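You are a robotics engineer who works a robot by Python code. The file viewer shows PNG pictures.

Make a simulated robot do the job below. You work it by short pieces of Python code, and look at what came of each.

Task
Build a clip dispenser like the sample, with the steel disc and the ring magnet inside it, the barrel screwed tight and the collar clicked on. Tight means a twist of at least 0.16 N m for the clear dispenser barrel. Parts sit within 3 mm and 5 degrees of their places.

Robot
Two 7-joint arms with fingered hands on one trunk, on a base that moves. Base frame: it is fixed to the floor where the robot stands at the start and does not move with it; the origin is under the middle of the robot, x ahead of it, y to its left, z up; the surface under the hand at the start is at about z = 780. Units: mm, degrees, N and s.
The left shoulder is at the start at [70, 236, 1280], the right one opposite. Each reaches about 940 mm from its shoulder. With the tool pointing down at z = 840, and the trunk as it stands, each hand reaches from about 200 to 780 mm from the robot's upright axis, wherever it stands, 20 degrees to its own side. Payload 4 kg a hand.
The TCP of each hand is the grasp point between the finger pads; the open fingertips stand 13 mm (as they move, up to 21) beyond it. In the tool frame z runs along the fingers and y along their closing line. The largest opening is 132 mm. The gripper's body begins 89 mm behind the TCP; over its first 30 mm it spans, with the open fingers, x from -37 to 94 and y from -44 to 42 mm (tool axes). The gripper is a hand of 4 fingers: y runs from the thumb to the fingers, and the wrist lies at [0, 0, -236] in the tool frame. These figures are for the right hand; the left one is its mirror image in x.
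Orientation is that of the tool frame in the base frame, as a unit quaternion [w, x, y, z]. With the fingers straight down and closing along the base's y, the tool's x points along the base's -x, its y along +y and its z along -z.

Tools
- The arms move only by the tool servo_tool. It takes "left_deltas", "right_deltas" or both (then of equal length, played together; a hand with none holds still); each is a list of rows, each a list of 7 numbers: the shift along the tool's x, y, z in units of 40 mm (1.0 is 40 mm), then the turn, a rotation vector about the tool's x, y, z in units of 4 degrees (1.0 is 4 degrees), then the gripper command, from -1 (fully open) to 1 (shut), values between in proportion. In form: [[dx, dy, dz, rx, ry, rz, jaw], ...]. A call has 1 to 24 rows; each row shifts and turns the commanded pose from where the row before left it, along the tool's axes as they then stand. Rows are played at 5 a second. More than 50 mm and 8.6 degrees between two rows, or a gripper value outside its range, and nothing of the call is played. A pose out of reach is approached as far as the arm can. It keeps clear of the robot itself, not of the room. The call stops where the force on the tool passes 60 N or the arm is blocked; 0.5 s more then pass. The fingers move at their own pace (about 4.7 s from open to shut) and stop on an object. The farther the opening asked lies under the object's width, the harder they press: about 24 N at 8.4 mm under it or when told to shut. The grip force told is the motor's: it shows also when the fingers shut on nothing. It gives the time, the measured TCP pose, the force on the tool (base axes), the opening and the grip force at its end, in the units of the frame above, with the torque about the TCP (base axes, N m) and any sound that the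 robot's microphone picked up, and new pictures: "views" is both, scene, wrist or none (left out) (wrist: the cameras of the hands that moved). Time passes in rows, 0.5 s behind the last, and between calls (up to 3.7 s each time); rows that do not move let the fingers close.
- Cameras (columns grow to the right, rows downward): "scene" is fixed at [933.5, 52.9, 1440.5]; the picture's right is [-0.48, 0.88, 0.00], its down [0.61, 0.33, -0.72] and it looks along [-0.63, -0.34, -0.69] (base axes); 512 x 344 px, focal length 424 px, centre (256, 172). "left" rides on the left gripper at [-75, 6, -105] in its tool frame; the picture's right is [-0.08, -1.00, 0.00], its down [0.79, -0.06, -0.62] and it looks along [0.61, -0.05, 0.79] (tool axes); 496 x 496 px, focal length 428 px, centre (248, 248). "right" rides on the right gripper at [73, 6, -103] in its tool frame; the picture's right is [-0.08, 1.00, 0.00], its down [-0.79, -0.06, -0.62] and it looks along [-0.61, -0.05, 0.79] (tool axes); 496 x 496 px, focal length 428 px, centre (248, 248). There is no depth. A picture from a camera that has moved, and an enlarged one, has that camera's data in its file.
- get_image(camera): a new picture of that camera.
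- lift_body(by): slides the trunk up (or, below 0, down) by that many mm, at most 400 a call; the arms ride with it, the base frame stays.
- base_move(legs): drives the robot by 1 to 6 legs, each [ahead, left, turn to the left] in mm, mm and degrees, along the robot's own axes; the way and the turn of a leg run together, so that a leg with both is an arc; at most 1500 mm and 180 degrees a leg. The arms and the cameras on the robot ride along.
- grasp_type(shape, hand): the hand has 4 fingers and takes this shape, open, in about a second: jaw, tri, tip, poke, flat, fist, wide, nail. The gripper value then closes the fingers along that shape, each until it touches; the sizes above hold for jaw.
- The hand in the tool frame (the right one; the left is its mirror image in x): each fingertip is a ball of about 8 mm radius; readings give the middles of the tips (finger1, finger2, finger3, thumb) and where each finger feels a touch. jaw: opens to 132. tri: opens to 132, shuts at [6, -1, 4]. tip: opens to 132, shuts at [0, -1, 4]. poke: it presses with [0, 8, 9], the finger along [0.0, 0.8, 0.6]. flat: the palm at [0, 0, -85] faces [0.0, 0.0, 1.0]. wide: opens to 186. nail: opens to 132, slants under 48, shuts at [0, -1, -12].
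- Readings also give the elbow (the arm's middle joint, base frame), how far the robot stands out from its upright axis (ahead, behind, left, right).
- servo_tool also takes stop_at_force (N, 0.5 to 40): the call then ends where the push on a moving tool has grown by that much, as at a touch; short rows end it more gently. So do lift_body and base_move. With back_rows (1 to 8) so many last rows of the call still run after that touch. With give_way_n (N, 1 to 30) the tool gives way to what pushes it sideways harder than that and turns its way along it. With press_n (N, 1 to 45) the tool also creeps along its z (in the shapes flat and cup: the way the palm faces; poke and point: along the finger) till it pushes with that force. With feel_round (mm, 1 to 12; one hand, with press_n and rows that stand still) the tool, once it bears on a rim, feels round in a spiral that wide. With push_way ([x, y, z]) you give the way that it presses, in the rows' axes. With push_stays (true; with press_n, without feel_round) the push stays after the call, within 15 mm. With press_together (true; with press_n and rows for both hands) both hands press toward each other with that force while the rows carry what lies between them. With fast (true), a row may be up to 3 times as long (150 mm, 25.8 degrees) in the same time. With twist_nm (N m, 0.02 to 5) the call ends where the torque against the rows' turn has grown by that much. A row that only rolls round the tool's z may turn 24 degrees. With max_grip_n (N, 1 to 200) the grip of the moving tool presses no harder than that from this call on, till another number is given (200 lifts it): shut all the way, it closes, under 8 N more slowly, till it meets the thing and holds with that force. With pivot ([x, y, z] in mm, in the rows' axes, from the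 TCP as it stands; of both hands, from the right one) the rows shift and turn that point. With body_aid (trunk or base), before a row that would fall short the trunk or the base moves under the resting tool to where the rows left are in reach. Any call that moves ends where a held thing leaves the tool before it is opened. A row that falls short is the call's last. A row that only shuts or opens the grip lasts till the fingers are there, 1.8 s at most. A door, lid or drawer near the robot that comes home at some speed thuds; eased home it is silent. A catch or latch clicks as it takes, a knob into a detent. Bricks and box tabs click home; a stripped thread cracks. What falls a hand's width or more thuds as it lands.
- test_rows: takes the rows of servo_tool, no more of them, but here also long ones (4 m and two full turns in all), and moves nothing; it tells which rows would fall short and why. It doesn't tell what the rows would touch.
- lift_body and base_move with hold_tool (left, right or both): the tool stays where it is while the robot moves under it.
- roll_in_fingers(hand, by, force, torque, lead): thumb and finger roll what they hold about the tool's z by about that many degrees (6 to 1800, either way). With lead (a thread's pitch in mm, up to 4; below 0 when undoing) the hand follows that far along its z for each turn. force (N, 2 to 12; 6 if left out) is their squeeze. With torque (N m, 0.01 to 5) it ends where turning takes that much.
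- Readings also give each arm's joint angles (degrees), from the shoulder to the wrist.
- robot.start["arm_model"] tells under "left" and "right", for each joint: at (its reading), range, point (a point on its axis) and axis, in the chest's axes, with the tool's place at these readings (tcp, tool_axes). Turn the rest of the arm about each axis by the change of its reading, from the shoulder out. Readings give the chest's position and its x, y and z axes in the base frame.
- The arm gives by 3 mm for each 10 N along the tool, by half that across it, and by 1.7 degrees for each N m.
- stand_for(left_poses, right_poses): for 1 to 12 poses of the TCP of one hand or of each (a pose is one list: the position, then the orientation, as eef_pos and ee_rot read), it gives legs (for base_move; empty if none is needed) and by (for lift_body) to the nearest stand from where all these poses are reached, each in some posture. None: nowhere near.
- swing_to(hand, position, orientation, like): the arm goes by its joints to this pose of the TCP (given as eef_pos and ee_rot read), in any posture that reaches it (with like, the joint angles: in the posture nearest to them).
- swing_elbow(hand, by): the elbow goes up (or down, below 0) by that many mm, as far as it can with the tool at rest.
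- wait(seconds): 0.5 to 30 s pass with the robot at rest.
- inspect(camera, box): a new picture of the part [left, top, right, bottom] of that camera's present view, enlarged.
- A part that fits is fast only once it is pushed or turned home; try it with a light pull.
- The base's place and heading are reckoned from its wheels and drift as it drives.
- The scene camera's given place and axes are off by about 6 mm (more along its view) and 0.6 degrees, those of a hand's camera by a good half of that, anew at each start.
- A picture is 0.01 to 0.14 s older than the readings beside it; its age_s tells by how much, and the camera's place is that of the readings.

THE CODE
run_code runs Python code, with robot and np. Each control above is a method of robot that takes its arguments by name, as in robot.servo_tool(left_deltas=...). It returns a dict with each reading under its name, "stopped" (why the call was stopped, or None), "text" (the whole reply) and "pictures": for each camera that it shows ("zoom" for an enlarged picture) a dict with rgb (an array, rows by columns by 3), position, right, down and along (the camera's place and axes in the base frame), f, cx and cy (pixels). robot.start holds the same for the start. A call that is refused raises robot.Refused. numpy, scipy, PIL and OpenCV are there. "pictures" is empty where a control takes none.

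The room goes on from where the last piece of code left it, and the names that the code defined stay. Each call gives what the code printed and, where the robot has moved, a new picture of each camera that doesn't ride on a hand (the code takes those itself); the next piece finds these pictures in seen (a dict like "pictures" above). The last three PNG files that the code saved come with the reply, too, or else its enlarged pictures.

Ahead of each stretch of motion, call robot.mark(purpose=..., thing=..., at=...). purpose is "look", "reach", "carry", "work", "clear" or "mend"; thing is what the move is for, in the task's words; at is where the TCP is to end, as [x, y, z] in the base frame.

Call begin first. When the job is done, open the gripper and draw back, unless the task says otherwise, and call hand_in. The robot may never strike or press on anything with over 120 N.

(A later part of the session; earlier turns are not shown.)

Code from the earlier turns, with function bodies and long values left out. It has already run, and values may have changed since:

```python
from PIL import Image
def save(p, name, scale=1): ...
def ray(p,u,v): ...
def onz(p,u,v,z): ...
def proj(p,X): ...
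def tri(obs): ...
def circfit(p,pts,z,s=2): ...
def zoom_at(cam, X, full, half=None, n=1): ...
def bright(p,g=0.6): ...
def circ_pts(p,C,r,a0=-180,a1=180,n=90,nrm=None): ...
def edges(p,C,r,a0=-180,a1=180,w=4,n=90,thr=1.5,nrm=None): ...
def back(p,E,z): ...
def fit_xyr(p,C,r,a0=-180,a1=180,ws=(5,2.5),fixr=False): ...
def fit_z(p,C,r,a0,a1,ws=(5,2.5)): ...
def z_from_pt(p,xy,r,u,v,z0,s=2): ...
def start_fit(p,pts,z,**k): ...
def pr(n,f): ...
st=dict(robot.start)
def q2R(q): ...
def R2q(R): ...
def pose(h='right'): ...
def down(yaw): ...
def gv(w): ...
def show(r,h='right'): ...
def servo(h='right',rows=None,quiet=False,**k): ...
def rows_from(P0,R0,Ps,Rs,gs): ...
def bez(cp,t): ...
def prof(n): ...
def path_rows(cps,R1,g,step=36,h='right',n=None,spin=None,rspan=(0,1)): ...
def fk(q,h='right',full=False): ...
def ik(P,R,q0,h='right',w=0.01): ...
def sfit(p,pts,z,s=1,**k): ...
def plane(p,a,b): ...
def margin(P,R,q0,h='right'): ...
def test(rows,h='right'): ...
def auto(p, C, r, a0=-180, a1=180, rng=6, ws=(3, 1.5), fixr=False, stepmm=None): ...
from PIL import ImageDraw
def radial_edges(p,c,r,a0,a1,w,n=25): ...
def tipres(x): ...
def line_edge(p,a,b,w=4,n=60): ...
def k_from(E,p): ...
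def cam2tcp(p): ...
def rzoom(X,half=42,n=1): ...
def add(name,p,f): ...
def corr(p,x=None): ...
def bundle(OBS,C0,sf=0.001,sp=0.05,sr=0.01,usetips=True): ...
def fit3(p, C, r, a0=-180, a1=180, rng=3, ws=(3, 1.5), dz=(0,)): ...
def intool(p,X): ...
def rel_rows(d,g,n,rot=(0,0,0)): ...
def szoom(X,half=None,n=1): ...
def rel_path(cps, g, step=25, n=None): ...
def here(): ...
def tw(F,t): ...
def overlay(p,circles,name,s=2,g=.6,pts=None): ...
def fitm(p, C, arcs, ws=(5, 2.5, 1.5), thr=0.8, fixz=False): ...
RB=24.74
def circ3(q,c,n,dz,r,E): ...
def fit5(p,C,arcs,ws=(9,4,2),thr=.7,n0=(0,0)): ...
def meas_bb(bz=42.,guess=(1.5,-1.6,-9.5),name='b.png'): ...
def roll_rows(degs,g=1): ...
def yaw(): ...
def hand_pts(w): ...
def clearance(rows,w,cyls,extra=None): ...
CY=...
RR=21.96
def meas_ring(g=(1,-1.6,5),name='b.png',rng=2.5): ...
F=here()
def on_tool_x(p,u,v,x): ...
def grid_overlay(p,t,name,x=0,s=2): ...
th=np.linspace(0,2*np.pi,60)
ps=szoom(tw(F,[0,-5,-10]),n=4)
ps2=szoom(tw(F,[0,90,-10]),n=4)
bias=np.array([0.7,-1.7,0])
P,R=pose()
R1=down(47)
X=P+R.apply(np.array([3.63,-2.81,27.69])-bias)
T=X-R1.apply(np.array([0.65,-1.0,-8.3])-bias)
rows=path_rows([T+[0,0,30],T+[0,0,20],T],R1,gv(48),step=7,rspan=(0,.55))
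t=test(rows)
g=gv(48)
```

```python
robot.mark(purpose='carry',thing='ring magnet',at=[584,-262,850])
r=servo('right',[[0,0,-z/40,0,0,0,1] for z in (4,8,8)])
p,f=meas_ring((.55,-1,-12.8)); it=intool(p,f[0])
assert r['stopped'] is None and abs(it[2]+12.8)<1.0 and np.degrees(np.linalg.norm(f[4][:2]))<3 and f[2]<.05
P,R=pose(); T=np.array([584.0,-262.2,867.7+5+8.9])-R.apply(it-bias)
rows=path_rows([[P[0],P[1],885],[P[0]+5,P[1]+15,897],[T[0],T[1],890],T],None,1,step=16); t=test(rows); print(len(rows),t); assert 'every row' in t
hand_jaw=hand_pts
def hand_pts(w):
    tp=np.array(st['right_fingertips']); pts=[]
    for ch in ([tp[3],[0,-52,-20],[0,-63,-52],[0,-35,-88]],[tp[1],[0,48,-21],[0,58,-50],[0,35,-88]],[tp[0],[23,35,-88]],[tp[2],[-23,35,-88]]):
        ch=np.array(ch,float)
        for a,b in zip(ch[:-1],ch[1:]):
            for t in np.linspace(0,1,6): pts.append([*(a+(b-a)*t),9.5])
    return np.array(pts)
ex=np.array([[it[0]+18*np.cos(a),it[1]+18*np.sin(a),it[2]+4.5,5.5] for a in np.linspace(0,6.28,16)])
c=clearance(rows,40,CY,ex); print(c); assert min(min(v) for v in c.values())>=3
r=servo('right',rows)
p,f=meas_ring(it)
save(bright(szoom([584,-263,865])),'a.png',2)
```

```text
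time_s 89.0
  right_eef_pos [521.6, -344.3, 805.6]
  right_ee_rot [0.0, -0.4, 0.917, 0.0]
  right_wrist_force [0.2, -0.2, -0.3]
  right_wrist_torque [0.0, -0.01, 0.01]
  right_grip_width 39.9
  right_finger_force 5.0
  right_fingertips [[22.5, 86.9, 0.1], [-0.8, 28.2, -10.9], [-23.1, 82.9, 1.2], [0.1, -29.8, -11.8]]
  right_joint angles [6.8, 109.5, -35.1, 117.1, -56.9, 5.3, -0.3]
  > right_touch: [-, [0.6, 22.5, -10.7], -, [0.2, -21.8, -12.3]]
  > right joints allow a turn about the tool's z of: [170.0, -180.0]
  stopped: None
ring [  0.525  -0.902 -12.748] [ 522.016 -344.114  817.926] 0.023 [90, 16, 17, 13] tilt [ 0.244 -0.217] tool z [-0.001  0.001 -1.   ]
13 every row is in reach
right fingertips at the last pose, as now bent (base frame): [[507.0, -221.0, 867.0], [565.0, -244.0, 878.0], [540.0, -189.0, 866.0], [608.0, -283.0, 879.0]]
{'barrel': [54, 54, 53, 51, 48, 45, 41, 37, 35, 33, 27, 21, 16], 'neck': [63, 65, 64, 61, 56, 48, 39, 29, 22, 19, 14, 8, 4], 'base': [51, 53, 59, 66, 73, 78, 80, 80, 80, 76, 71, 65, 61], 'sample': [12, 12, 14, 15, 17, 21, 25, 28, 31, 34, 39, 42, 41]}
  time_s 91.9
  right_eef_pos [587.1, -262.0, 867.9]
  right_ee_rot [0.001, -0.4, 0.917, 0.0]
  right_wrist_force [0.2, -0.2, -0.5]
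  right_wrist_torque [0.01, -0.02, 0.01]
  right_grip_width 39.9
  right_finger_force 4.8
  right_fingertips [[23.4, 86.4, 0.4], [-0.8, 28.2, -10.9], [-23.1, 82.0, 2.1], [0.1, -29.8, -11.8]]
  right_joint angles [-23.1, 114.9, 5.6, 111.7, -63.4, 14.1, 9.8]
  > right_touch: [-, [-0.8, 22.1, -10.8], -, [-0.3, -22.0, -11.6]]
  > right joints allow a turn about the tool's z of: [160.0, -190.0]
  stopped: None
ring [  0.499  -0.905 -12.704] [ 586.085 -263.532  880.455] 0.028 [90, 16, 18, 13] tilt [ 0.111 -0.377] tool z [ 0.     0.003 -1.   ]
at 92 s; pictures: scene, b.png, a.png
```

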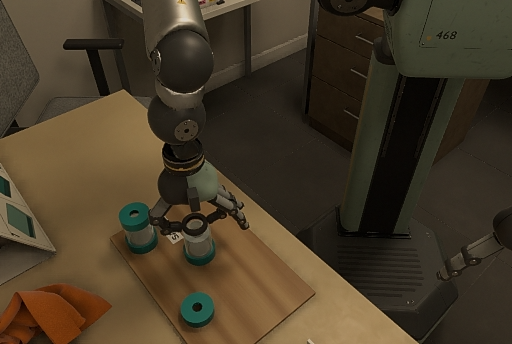

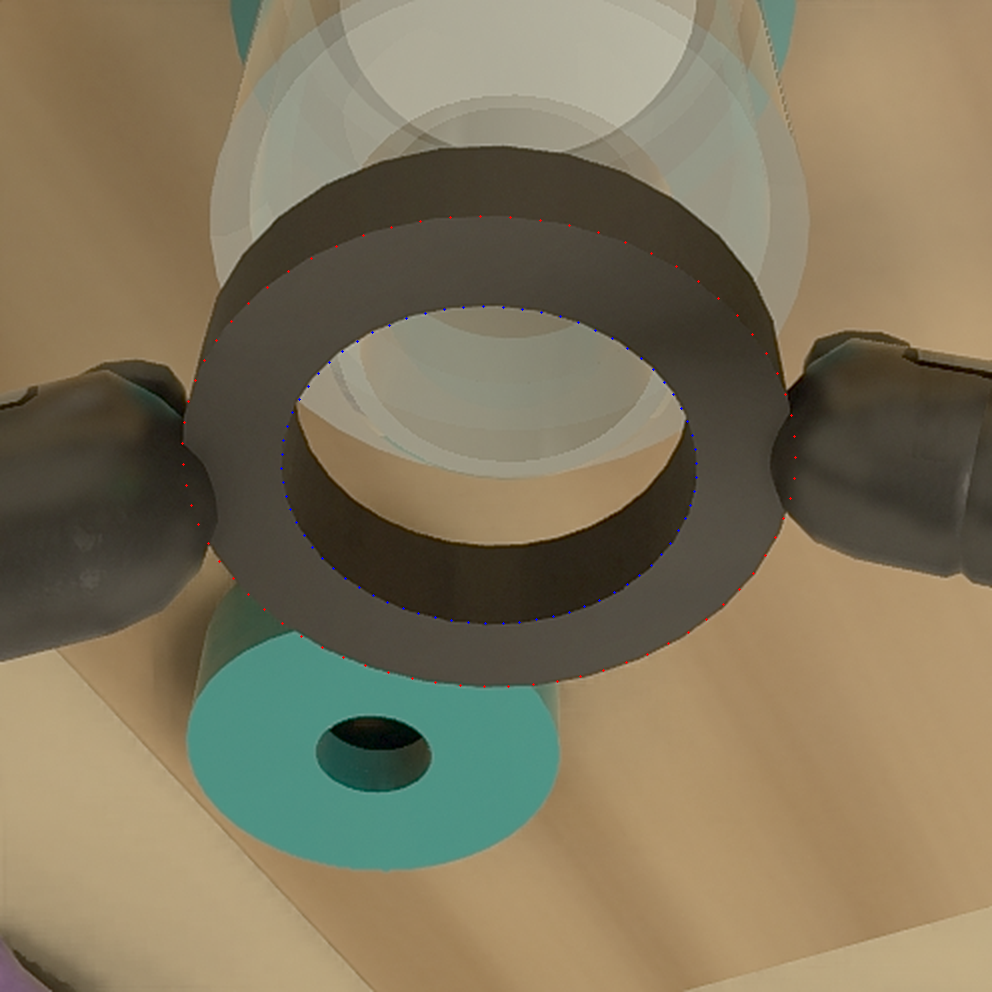

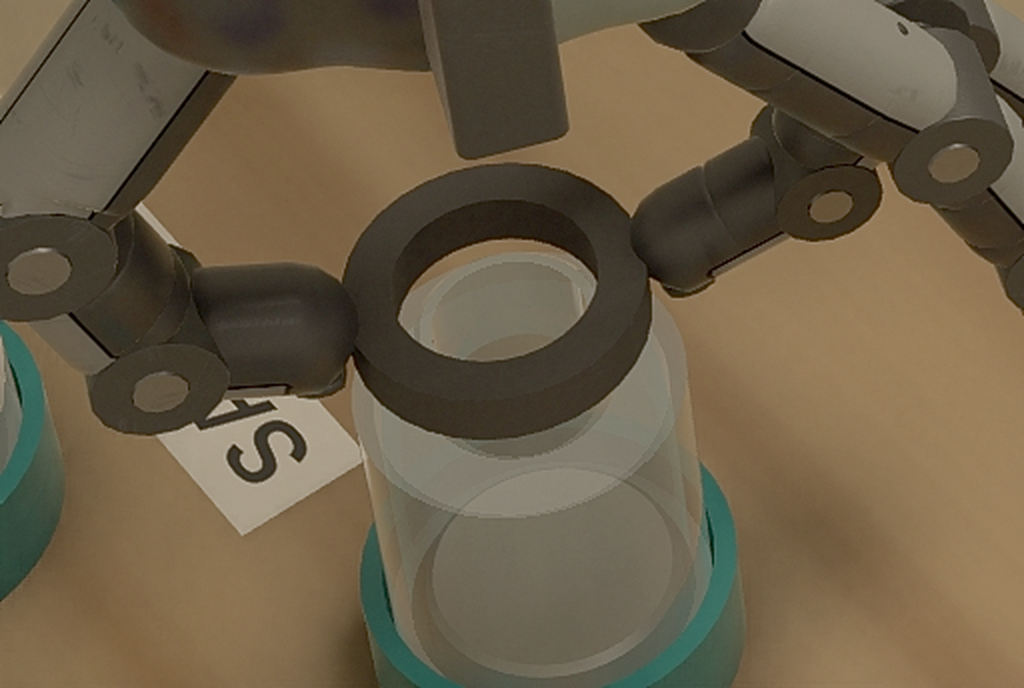

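```python
ringW=f[0]
F=here(); p=rzoom(tw(F,[0,0,22]),125,n=3)
fo=fit3(p,tw(p,[.5,0,59]),28.97,-70,70,rng=3); print(intool(p,fo[0]))
fs=fit3(p,tw(p,[.5,0,14.5]),RB,-100,100,rng=2.5); print(intool(p,fs[0]))
fb=fitm(p,fs[0],[(0,RB,-95,95),(0,14.15,-50,50),(14,11.43,120,240),(-44.3,28.97,-70,70)],ws=(4,2));pr('sh',fb);print(intool(p,fb[0]), fb[0]-ringW)
overlay(p,[(fb[0],RB),(fb[0]+[0,0,14],11.43),(fb[0]-[0,0,44.3],28.97)],'a.png')
pc=rzoom([683.5,-199,803],60); fc=fit3(pc,[684,-199.5,806.5],26.95,rng=4); pr('collar',fc)
```

```text
[ 2.764  0.463 58.124]
[ 2.711  0.515 13.949]
sh [ 583.574 -264.081  853.718] 0.033 137
[ 2.668  0.51  14.032] [ -2.51   -0.549 -26.737]
collar [ 683.495 -198.795  807.01 ] 0.024 71
at 92 s; pictures: a.png
```

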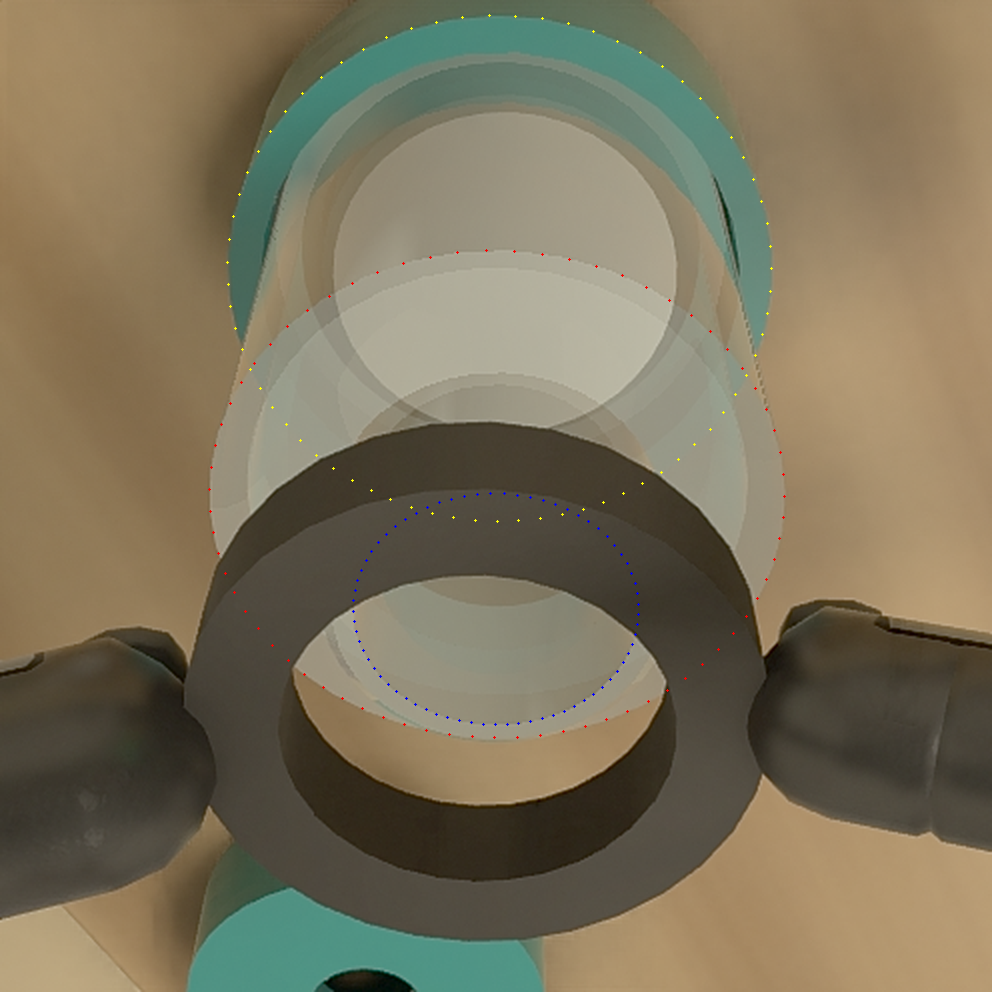

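```python
d=np.array([2.17,1.42])
rows=[[d[0]*.65/40,d[1]*.65/40,.6/40,0,0,0,1],[d[0]*.35/40,d[1]*.35/40,1.0/40,0,0,0,1]]+[[0,0,z/40,0,0,0,1] for z in (1.5,1.8,2,3,3,2.5,1.3,.7)]
r=servo('right',rows,stop_at_force=2.5)
p,f=meas_ring(it); ringW=f[0]
F=here(); p=rzoom(tw(F,[0,0,10]),140,n=2)
fo=fit3(p,[*tw(p,[.5,-.9,42])[:2],809.5],28.97,-70,70,rng=2); fo=fitm(p,fo[0],[(0,28.97,-70,70),(-19.9,28.97,-60,60),(44.3,RB,-60,60)],ws=(3,1.5)); print(intool(p,fo[0]), 'ring top - rim',ringW-fo[0])
save(bright(szoom([584,-263,855])),'a.png',2)
```

```text
time_s 93.8
  right_eef_pos [583.2, -262.0, 861.2]
  right_ee_rot [0.0, -0.4, 0.917, 0.001]
  right_wrist_force [0.0, 0.1, -0.5]
  right_wrist_torque [0.0, -0.01, 0.01]
  right_grip_width 39.9
  right_finger_force 5.1
  right_fingertips [[23.4, 86.4, 0.4], [-0.8, 28.2, -10.9], [-23.1, 82.0, 2.1], [0.3, -28.9, -12.6]]
  right_joint angles [-23.1, 114.4, 5.1, 112.4, -63.2, 13.2, 10.0]
  > right_touch: [-, [0.2, 21.4, -12.1], -, [-1.1, -23.0, -12.7]]
  > right joints allow a turn about the tool's z of: [160.0, -190.0]
  > stopped in row 7 (right hand): the force on the tool changed by as much as was asked; the commanded pose now lies on the row's line, as far along as the tool got
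  stopped: stopped in row 7 (right hand): the force on the tool changed by as much as was asked; the commanded pose now lies on the row's line, as far along as the tool got
ring [  0.609  -0.67  -13.896] [ 582.397 -262.906  876.879] 0.029 [89, 17, 17, 13] tilt [-2.069  1.263] tool z [ 0.002  0.003 -1.   ]
[ 0.392 -2.275 54.047] ring top - rim [-1.474  0.705 67.943]
at 94 s; pictures: scene, b.png, a.png
```

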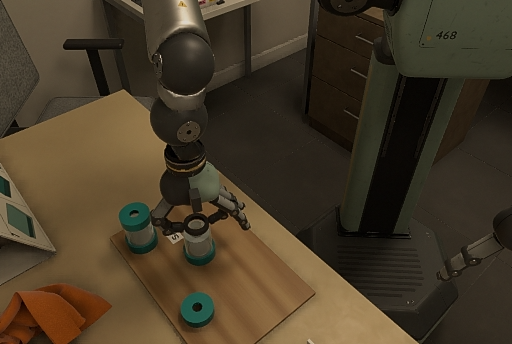

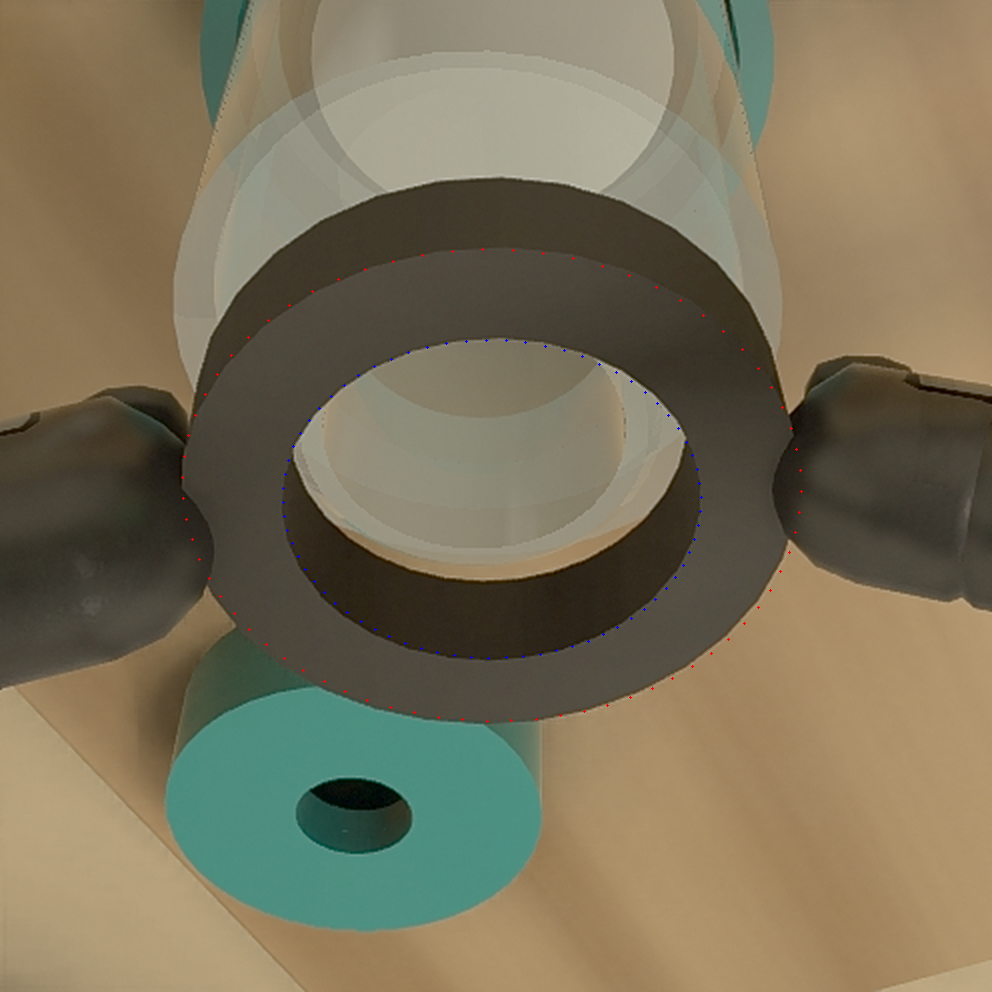

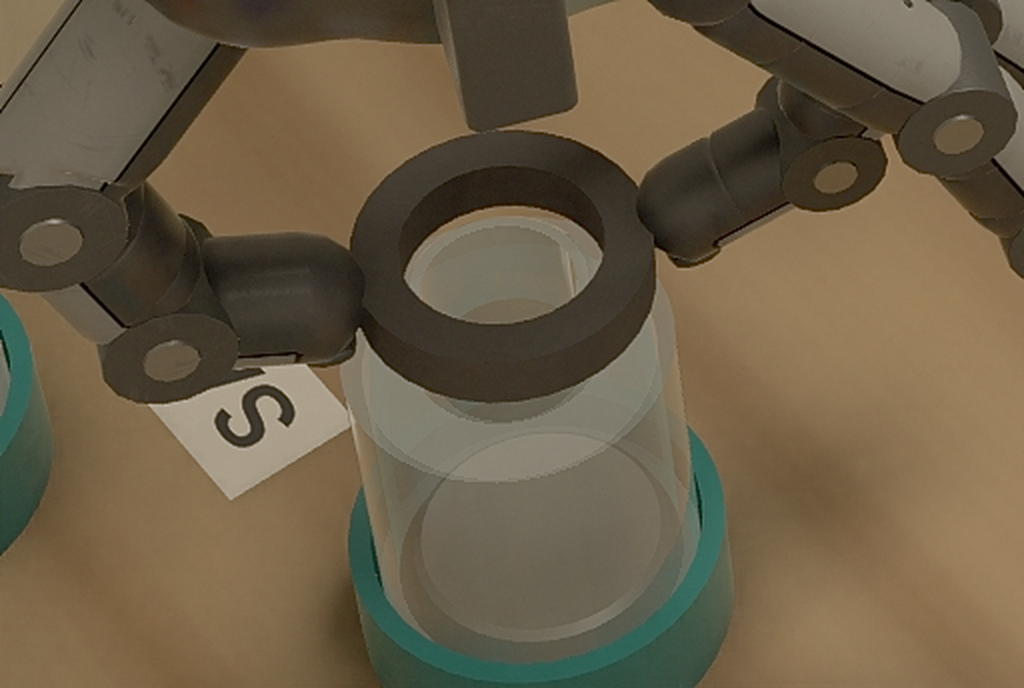

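```python
def meas_rn(n0=(0,0),g=(.6,-.7,-14)):
    F=here(); p=rzoom(tw(F,[0,0,-10]),115,n=2)
    f=fit3(p,tw(p,g),14.9,rng=1.5)
    arcs=[(0,14.9,-180,180),(0,RR,-75,75),(0,RR,115,250),(-8.93,RR,-55,55)]
    for k in range(2): f=fit5(p,f[0],arcs,ws=(6,4,2),n0=n0); n0=f[4][:2]
    pb=rzoom(tw(F,[0,0,22]),125,n=2)
    fo=fit3(pb,[*tw(pb,[.5,-.9,42])[:2],809.3],28.97,-70,70,rng=2.5)
    fo=fitm(pb,fo[0],[(0,28.97,-70,70),(-19.9,28.97,-60,60),(44.3,RB,-60,60)],ws=(3,1.5))
    nt=intool(pb,fo[0]+[0,0,58.3]); rb=intool(p,f[0]-8.93*f[4])
    print('ring top',intool(p,f[0]),f[2],'tilt',np.degrees(f[4][:2]),'bottom',rb,'| neck top',nt,fo[2],'| diff',nt-rb,'| ring top-rim',f[0]-fo[0])
    q=corr(p); pts=np.vstack([proj(q,circ_pts(q,f[0],rr,n=60,nrm=f[4])) for rr in (14.9,RR)])
    overlay(p,[(fo[0]+[0,0,58.3],11.43),(fo[0]+[0,0,44.3],RB)],'b.png',pts=pts)
    return nt,rb,f[4],p
nt,rb,nr,p=meas_rn(np.radians([-3,2.5]))
```

```text
ring top [  0.616  -0.666 -13.91 ] 0.025 tilt [-2.073  1.308] bottom [ 0.581 -1.048 -4.989] | neck top [ 0.182 -2.231 -4.276] 0.03 | diff [-0.399 -1.183  0.713] | ring top-rim [-1.463  0.714 67.934]
at 94 s; pictures: b.png
```

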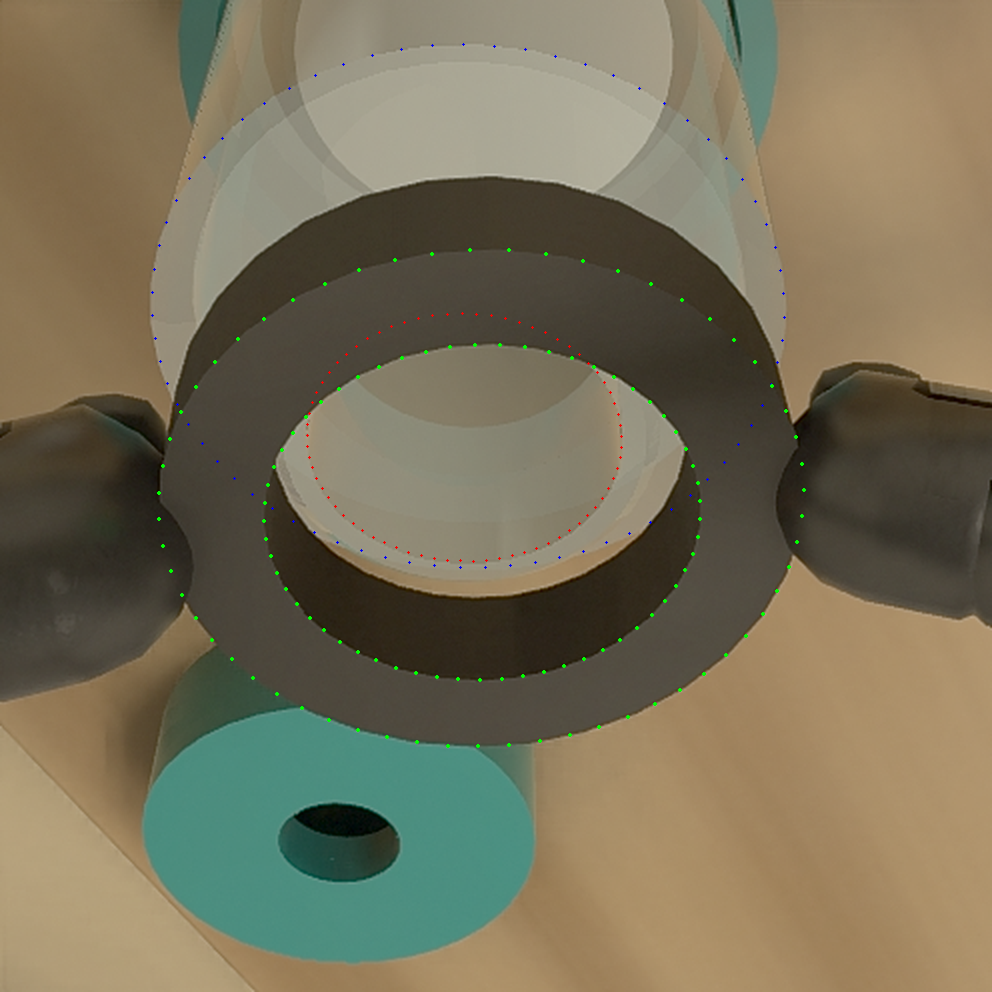

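```python
om=p['R'].inv().apply(np.cross(nr,[0,0,1])); d=(nt-rb)*[1,1,0]-np.cross(om,rb-bias); print(np.degrees(om),d)
r=servo('right',rel_rows(d,1,2,np.degrees(om)),quiet=True); print(r['right_wrist_force'])
nt,rb,nr,p=meas_rn()
```

```text
[-2.409  0.451  0.01 ] [-0.36  -0.973  0.026]
[0.1, 0.3, 0.1]
ring top [  0.603  -0.666 -13.898] 0.021 tilt [-0.197  0.167] bottom [ 0.562 -1.049 -4.976] | neck top [-0.544 -0.64  -4.871] 0.033 | diff [-1.106  0.409  0.106] | ring top-rim [-0.481 -1.065 67.325]
at 95 s; pictures: scene, b.png
```

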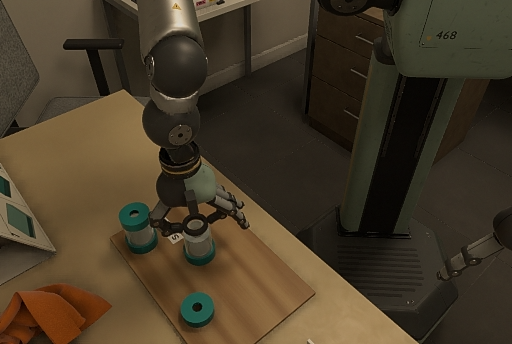

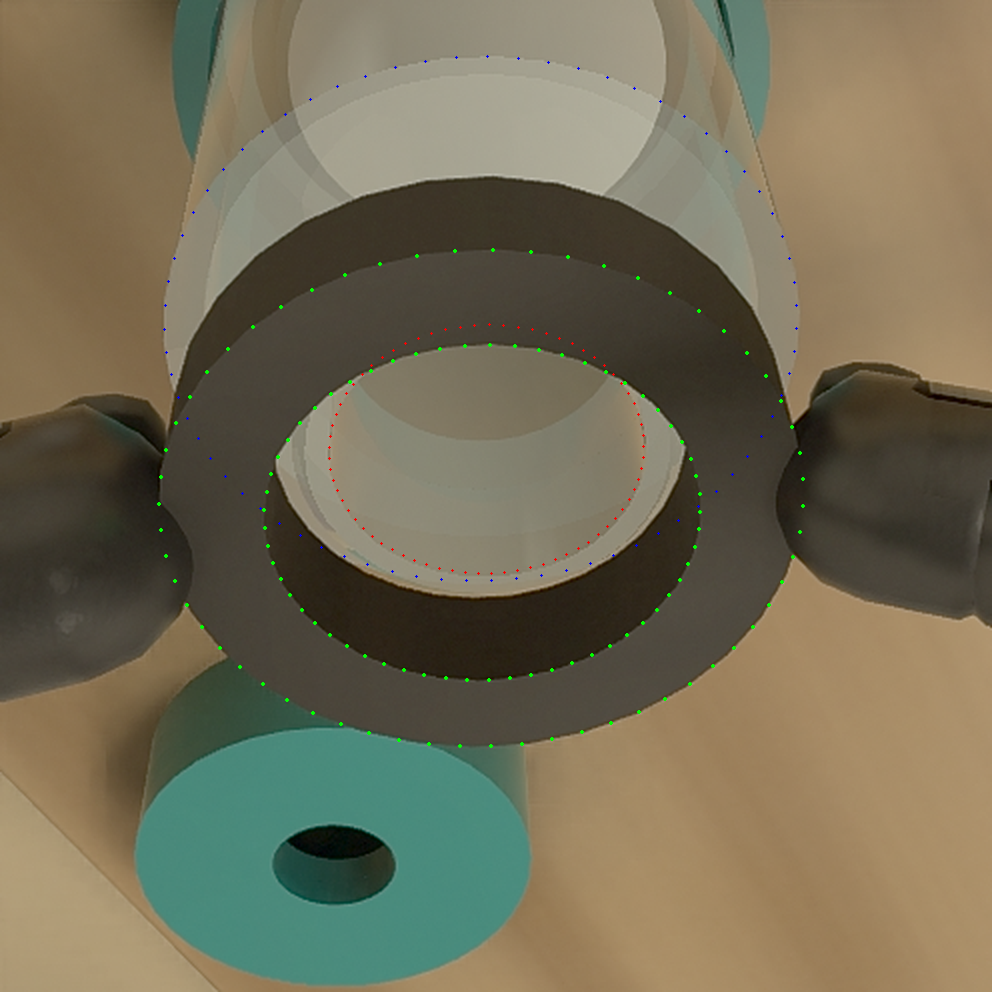

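```python
d=(nt-rb)*.9
r=servo('right',[[d[0]/40,d[1]/40,0,0,0,0,1],[0,0,.3/40,0,0,0,1],[0,0,.5/40,0,0,0,1]],quiet=True); print(r['right_wrist_force'])
nt,rb,nr,p=meas_rn()
```

```text
[0.4, 0.2, -1.0]
ring top [  0.607  -0.671 -13.892] 0.022 tilt [-0.151  0.188] bottom [ 0.566 -1.056 -4.971] | neck top [ 0.429 -1.046 -5.216] 0.033 | diff [-0.137  0.01  -0.245] | ring top-rim [-0.117 -0.072 66.985]
at 95 s; pictures: scene, b.png
```

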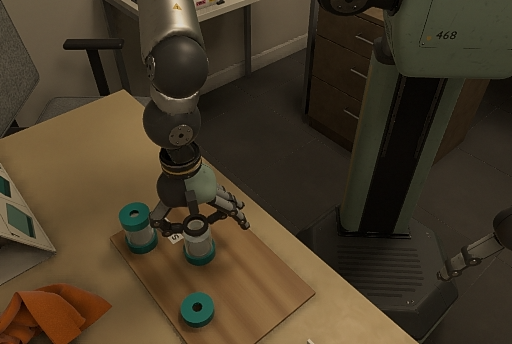

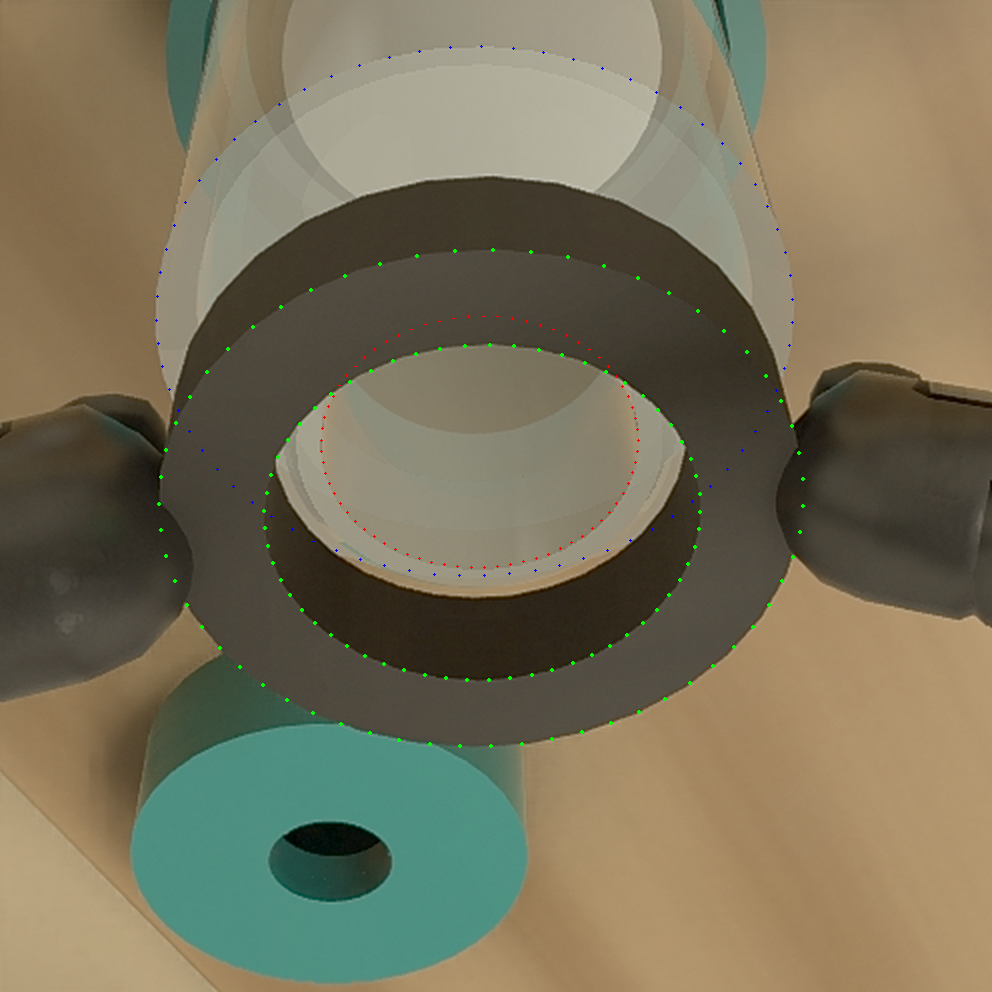

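```python
dn_=p['R'].inv().apply([0,0,-1])
r=servo('right',[[*(dn_*z/40),0,0,0,1] for z in (1,1.5,2.5,3,2.5,1.2,.6)],stop_at_force=2.5)
nt,rb,nr,p=meas_rn()
```

```text
time_s 97.0
  right_eef_pos [583.4, -261.8, 849.3]
  right_ee_rot [-0.011, -0.399, 0.917, 0.016]
  right_wrist_force [-0.1, -0.4, 0.9]
  right_wrist_torque [-0.02, -0.03, 0.01]
  right_grip_width 40.0
  right_finger_force 4.4
  right_fingertips [[23.4, 86.4, 0.4], [-0.8, 28.2, -10.9], [-23.1, 82.0, 2.1], [0.3, -28.9, -12.6]]
  right_joint angles [-26.9, 114.7, 6.3, 109.7, -61.4, 15.2, 8.7]
  > right_touch: [-, [0.1, 21.6, -12.0], -, [-0.5, -21.3, -10.8]]
  > right joints allow a turn about the tool's z of: [160.0, -190.0]
  stopped: None
ring top [ -2.072  -0.878 -11.942] 0.069 tilt [0.481 0.792] bottom [-1.975 -1.245 -3.02 ] | neck top [  1.597  -0.498 -17.177] 0.029 | diff [  3.572   0.747 -14.156] | ring top-rim [ 2.612  2.545 53.036]
at 97 s; pictures: scene, b.png
```

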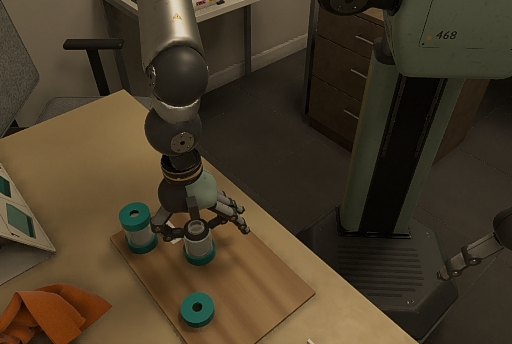

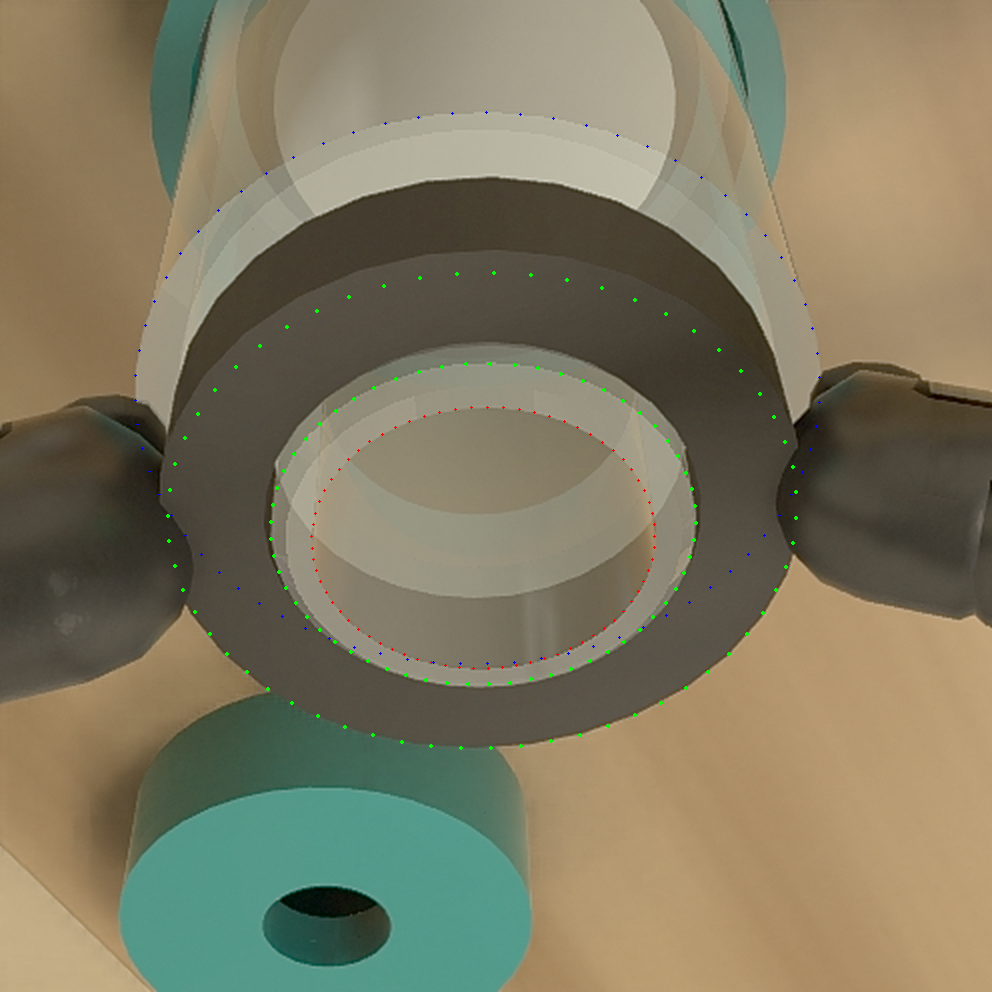

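```python
robot.mark(purpose='clear',thing='ring magnet',at=[590,-258,895])
r=servo('right',[[0,0,0,0,0,0,gv(50)]],max_grip_n=200)
F=here(); p=rzoom(tw(F,[0,0,-10]),115,n=2)
f=fit3(p,tw(p,[1,-.7,-12.1]),RR,-75,75,rng=1.5)
f=fit5(p,f[0],[(0,RR,-75,75),(0,RR,115,250),(-8.93,RR,-55,55)],ws=(8,4,2))
fn=fit3(p,tw(p,[1.6,-.5,-17.2]),11.43,rng=1.2)
print('ring',intool(p,f[0]),f[2],np.degrees(f[4][:2]),'neck top - ring top',fn[0]-f[0],fn[2])
overlay(p,[(f[0],RR),(fn[0],11.43)],'b.png')
save(bright(szoom([584,-263,855])),'a.png',2)
```

```text
time_s 98.6
  right_eef_pos [585.5, -261.5, 852.0]
  right_ee_rot [-0.009, -0.399, 0.917, 0.014]
  right_wrist_force [-1.3, 0.1, 7.7]
  right_wrist_torque [-0.12, -0.13, -0.02]
  right_grip_width 49.7
  right_finger_force 0.0
  right_fingertips [[22.8, 85.4, 1.3], [-0.3, 33.3, -9.3], [-23.4, 84.9, 1.7], [-0.2, -35.4, -11.8]]
  right_joint angles [-26.9, 114.8, 6.4, 109.8, -61.4, 15.0, 8.9]
  > left_mean force: [0.12, 0.12, 0.05]
  > right_mean force: [-0.65, 0.15, 3.28]
  > right_touch: [-, -, -, [-0.6, -30.0, -1.8]]
  > right joints allow a turn about the tool's z of: [160.0, -190.0]
  stopped: None
ring [  3.445  -2.789 -14.009] 0.077 [-0.318  1.759] neck top - ring top [2.193 2.885 1.047] 0.05
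at 99 s; pictures: scene, b.png, a.png
```

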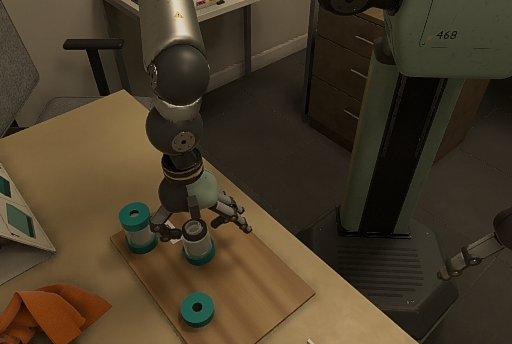

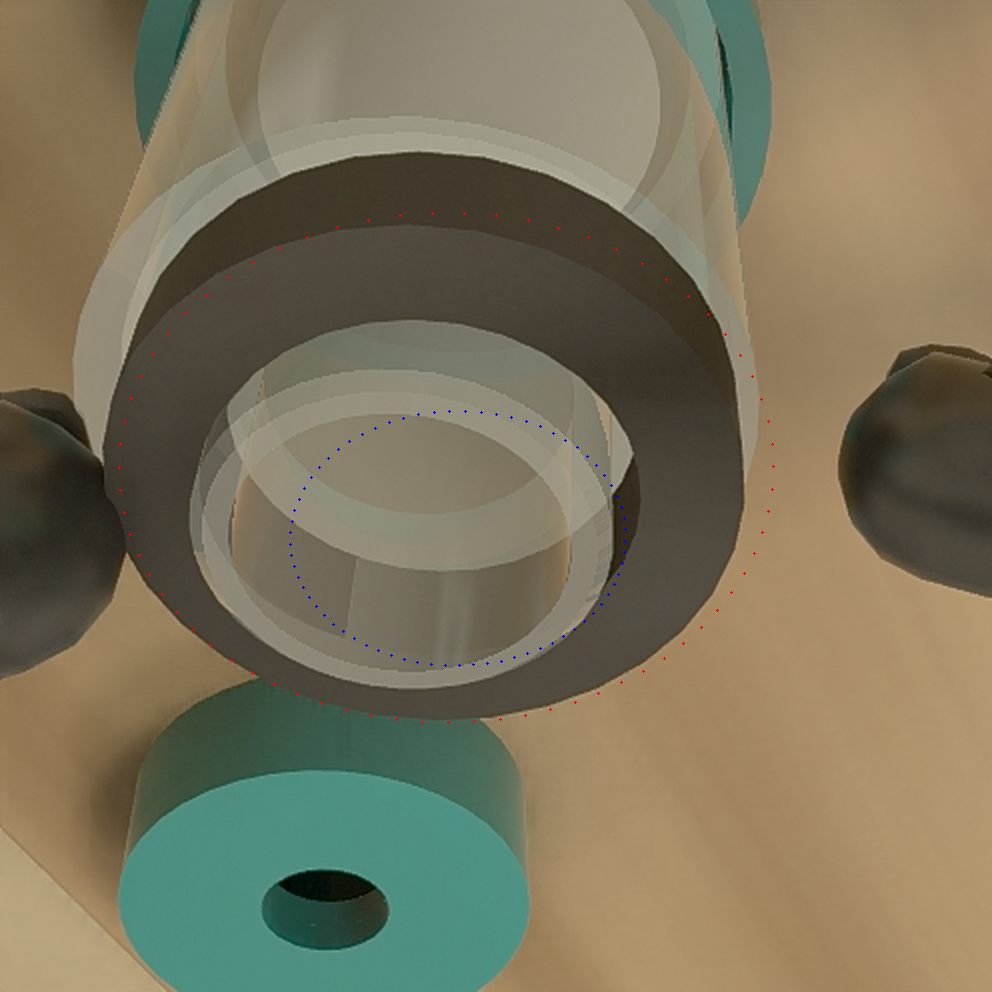

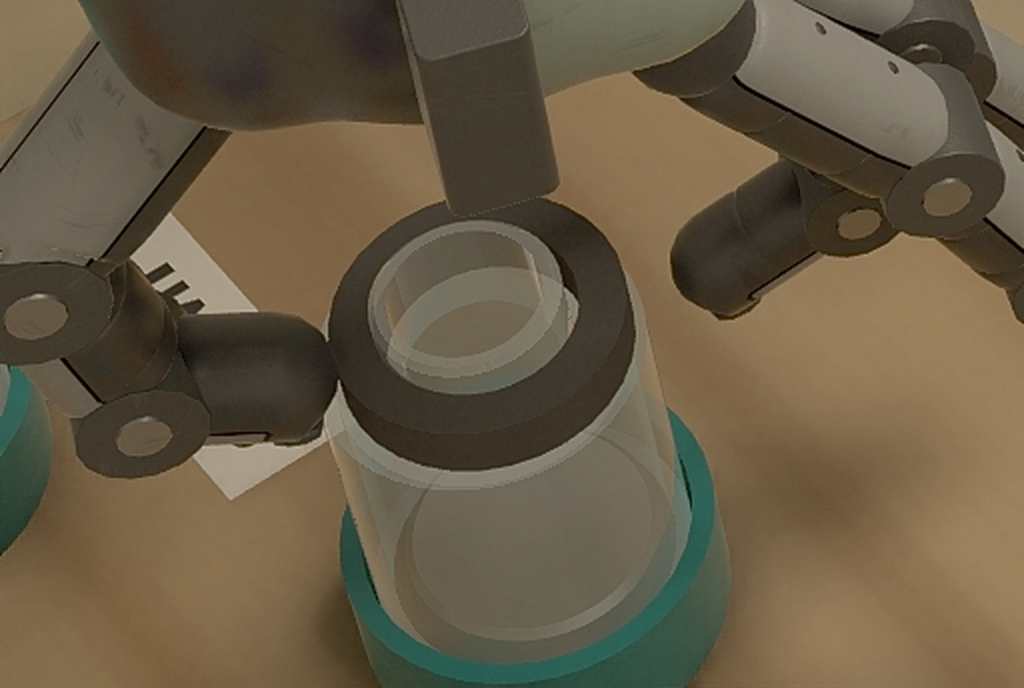

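```python
fn=fit3(p,tw(p,[1.6,-6,-17.2]),11.43,rng=2)
f=fit5(p,fn[0],[(0,11.43,-180,180),(-14,RB,-70,80)],ws=(12,6,3,2),n0=(0.05,-0.05)); print(intool(p,f[0]),f[2],f[3],np.degrees(f[4][:2]))
print('base bottom in tool',intool(p,f[0]-78.2*f[4]), 'upright neck top would be',intool(p,f[0]-78.2*f[4]+[0,0,78.2]))
```

```text
[  3.338  -5.852 -20.115] 0.038 [62, 35] [ 0.475 -4.173]
base bottom in tool [-0.746 -3.968 57.956] upright neck top would be [ -0.393  -1.497 -20.205]
at 99 s; pictures: none, as the robot has not moved
```

```python
g=gv(50)
rows=[[-.4/40,1.0/40,-.2/40,0,0,0,g],[-.4/40,1.0/40,-.4/40,0,0,0,g],[-.3/40,.9/40,-.7/40,0,0,0,g],[0,.2/40,-1.2/40,0,0,0,g]]+[[0,0,-z/40,0,0,0,g] for z in (1.5,2,4,8,12,12,6)]
r=servo('right',rows)
F=here(); p=rzoom([584,-263,850],125,n=2)
fn=fit3(p,[584.5,-263.5,867.7],11.43,rng=3.5); pr('neck',fn)
f=fit5(p,fn[0]-[0,0,5.1],[(0,RR,-180,180),(-8.93,RR,-55,55)],ws=(8,4,2))
fo=fitm(p,fn[0]-[0,0,58.3],[(0,28.97,-70,70),(-19.9,28.97,-60,60)],ws=(5,3,1.5))
print('ring',f[0],f[2],np.degrees(f[4][:2]),'neck top - ring top',fn[0]-f[0],'neck-rim',fn[0]-fo[0])
overlay(p,[(f[0],RR),(fn[0],11.43),(fo[0],28.97)],'b.png')
save(bright(szoom([584,-263,835])),'a.png',2)
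```

```text
time_s 101.2
  right_eef_pos [584.2, -261.5, 897.8]
  right_ee_rot [-0.011, -0.399, 0.917, 0.016]
  right_wrist_force [-0.1, 0.5, 0.2]
  right_wrist_torque [0.01, 0.0, 0.05]
  right_grip_width 49.6
  right_finger_force 0.1
  right_fingertips [[22.3, 102.1, -12.4], [-0.3, 33.3, -9.3], [-23.3, 101.7, -11.4], [-0.2, -35.4, -11.8]]
  right_joint angles [-19.3, 116.2, 5.6, 110.7, -66.6, 19.7, 8.5]
  > right joints allow a turn about the tool's z of: [160.0, -190.0]
  stopped: None
neck [ 584.821 -264.113  868.321] 0.028 81
ring [ 584.757 -263.806  863.022] 0.024 [ 0.003 -0.046] neck top - ring top [ 0.064 -0.307  5.299] neck-rim [ 0.085  0.094 57.93 ]
at 101 s; pictures: scene, b.png, a.png
```

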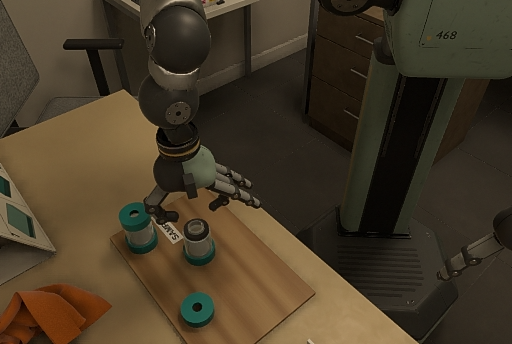

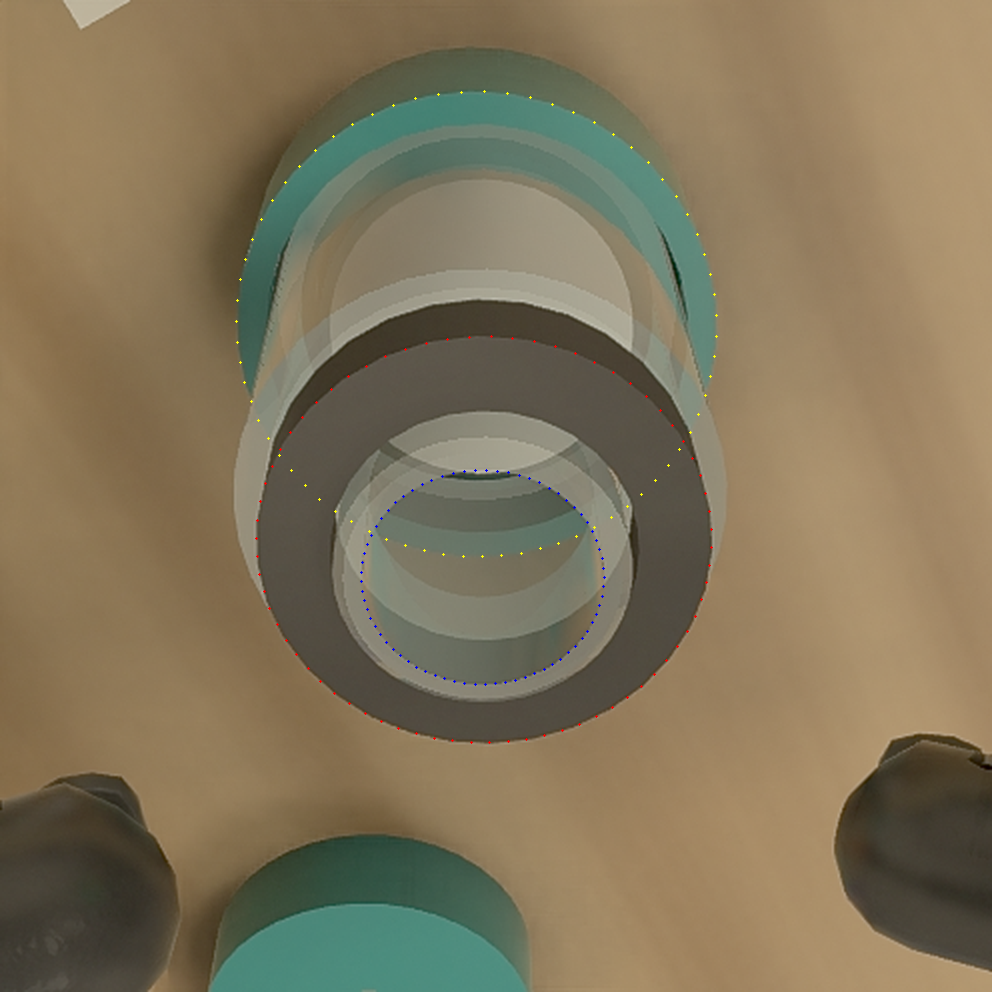

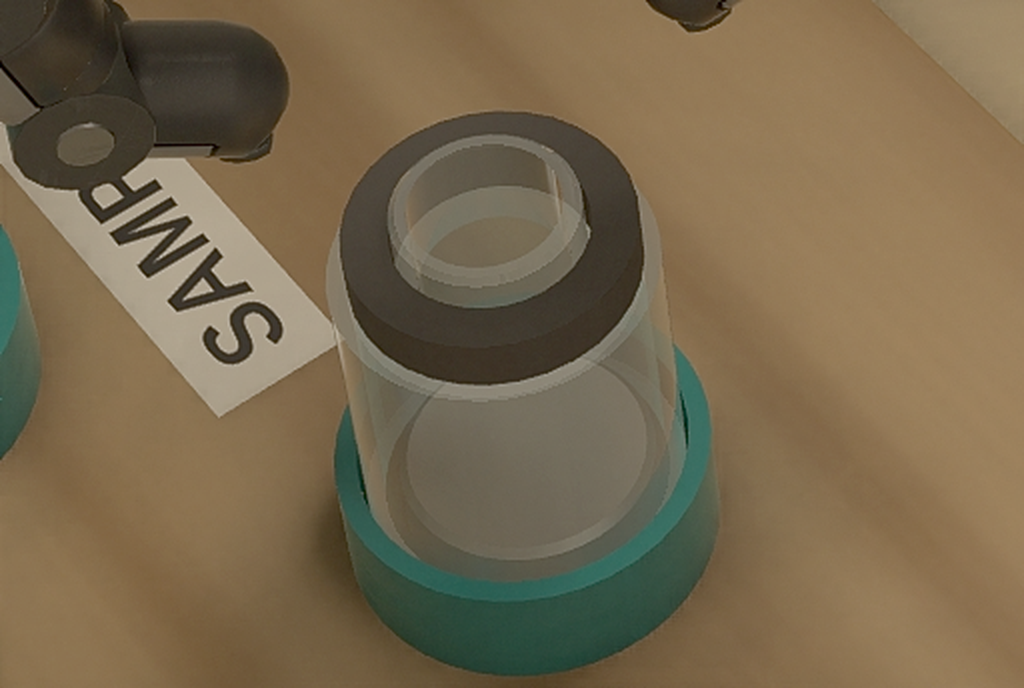

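```python
hand_pts=hand_jaw
ASM=fn[0].copy()
P,R=pose(); R1=down(47); T=np.array([683.5,-199,832])-R1.apply([0.8,-1.4,0])
rows=path_rows([[T[0]-15,T[1]-10,905],[T[0],T[1],885],T],R1,gv(70),step=16); t=test(rows); print(len(rows),t); assert 'every row' in t
robot.mark(purpose='reach',thing='collar',at=[683,-198,805])
r=robot.grasp_type(shape='jaw',hand='right'); st.update(r)
rows=path_rows([[T[0]-15,T[1]-10,905],[T[0],T[1],885],T],R1,gv(70),step=16); t=test(rows); assert 'every row' in t
c=clearance(rows,100,CY); print(c); assert min(min(v) for v in c.values())>=5
r=servo('right',rows)
RC=26.95
F=here(); p=rzoom([683.5,-199,803],105,n=2)
f=fit3(p,[683.5,-199,806.7],RC,rng=4);pr('collar',f);ct=intool(p,f[0]);print(ct,p['R'].apply([0,0,1]))
q=corr(p);pr('hole',fit_xyr(q,f[0],8.36)); pr('bottom',fit_z(q,f[0]-[0,0,17.4],RC,-60,60))
overlay(p,[(f[0],RC),(f[0],8.36),(f[0]-[0,0,17.4],RC)],'b.png')
```

```text
13 every row is in reach
right fingertips at the last pose, as now bent (base frame): [[593.0, -144.0, 843.0], [659.0, -174.0, 841.0], [624.0, -110.0, 843.0], [709.0, -221.0, 842.0]]
{'barrel': [41, 44, 42, 42, 43, 46, 51, 55, 59, 61, 63, 63, 63], 'neck': [41, 42, 39, 39, 42, 47, 53, 61, 67, 72, 74, 74, 74], 'base': [78, 80, 81, 81, 81, 82, 82, 81, 78, 72, 67, 63, 62], 'sample': [43, 50, 62, 74, 86, 98, 110, 121, 129, 133, 135, 136, 136]}
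  time_s 105.1
  right_eef_pos [683.2, -195.8, 831.2]
  right_ee_rot [0.0, -0.4, 0.916, 0.002]
  right_wrist_force [-0.7, -0.6, -0.4]
  right_wrist_torque [0.0, 0.01, 0.03]
  right_grip_width 69.7
  right_finger_force 0.1
  right_fingertips [[22.9, 43.0, 4.9], [0.2, 43.8, 5.1], [-23.8, 42.7, 5.0], [-0.5, -45.2, 4.0]]
  right_joint angles [-52.2, 131.6, 20.3, 90.6, -50.0, 23.6, 14.0]
  > right joints allow a turn about the tool's z of: [160.0, -200.0]
  stopped: None
collar [ 685.97  -198.452  806.275] 0.02 90
[ 1.486 -3.015 24.344] [-0.     0.003 -1.   ]
hole [ 686.002 -198.425    8.386] 0.015 90
bottom 788.88 0.029 40
at 105 s; pictures: scene, b.png
```

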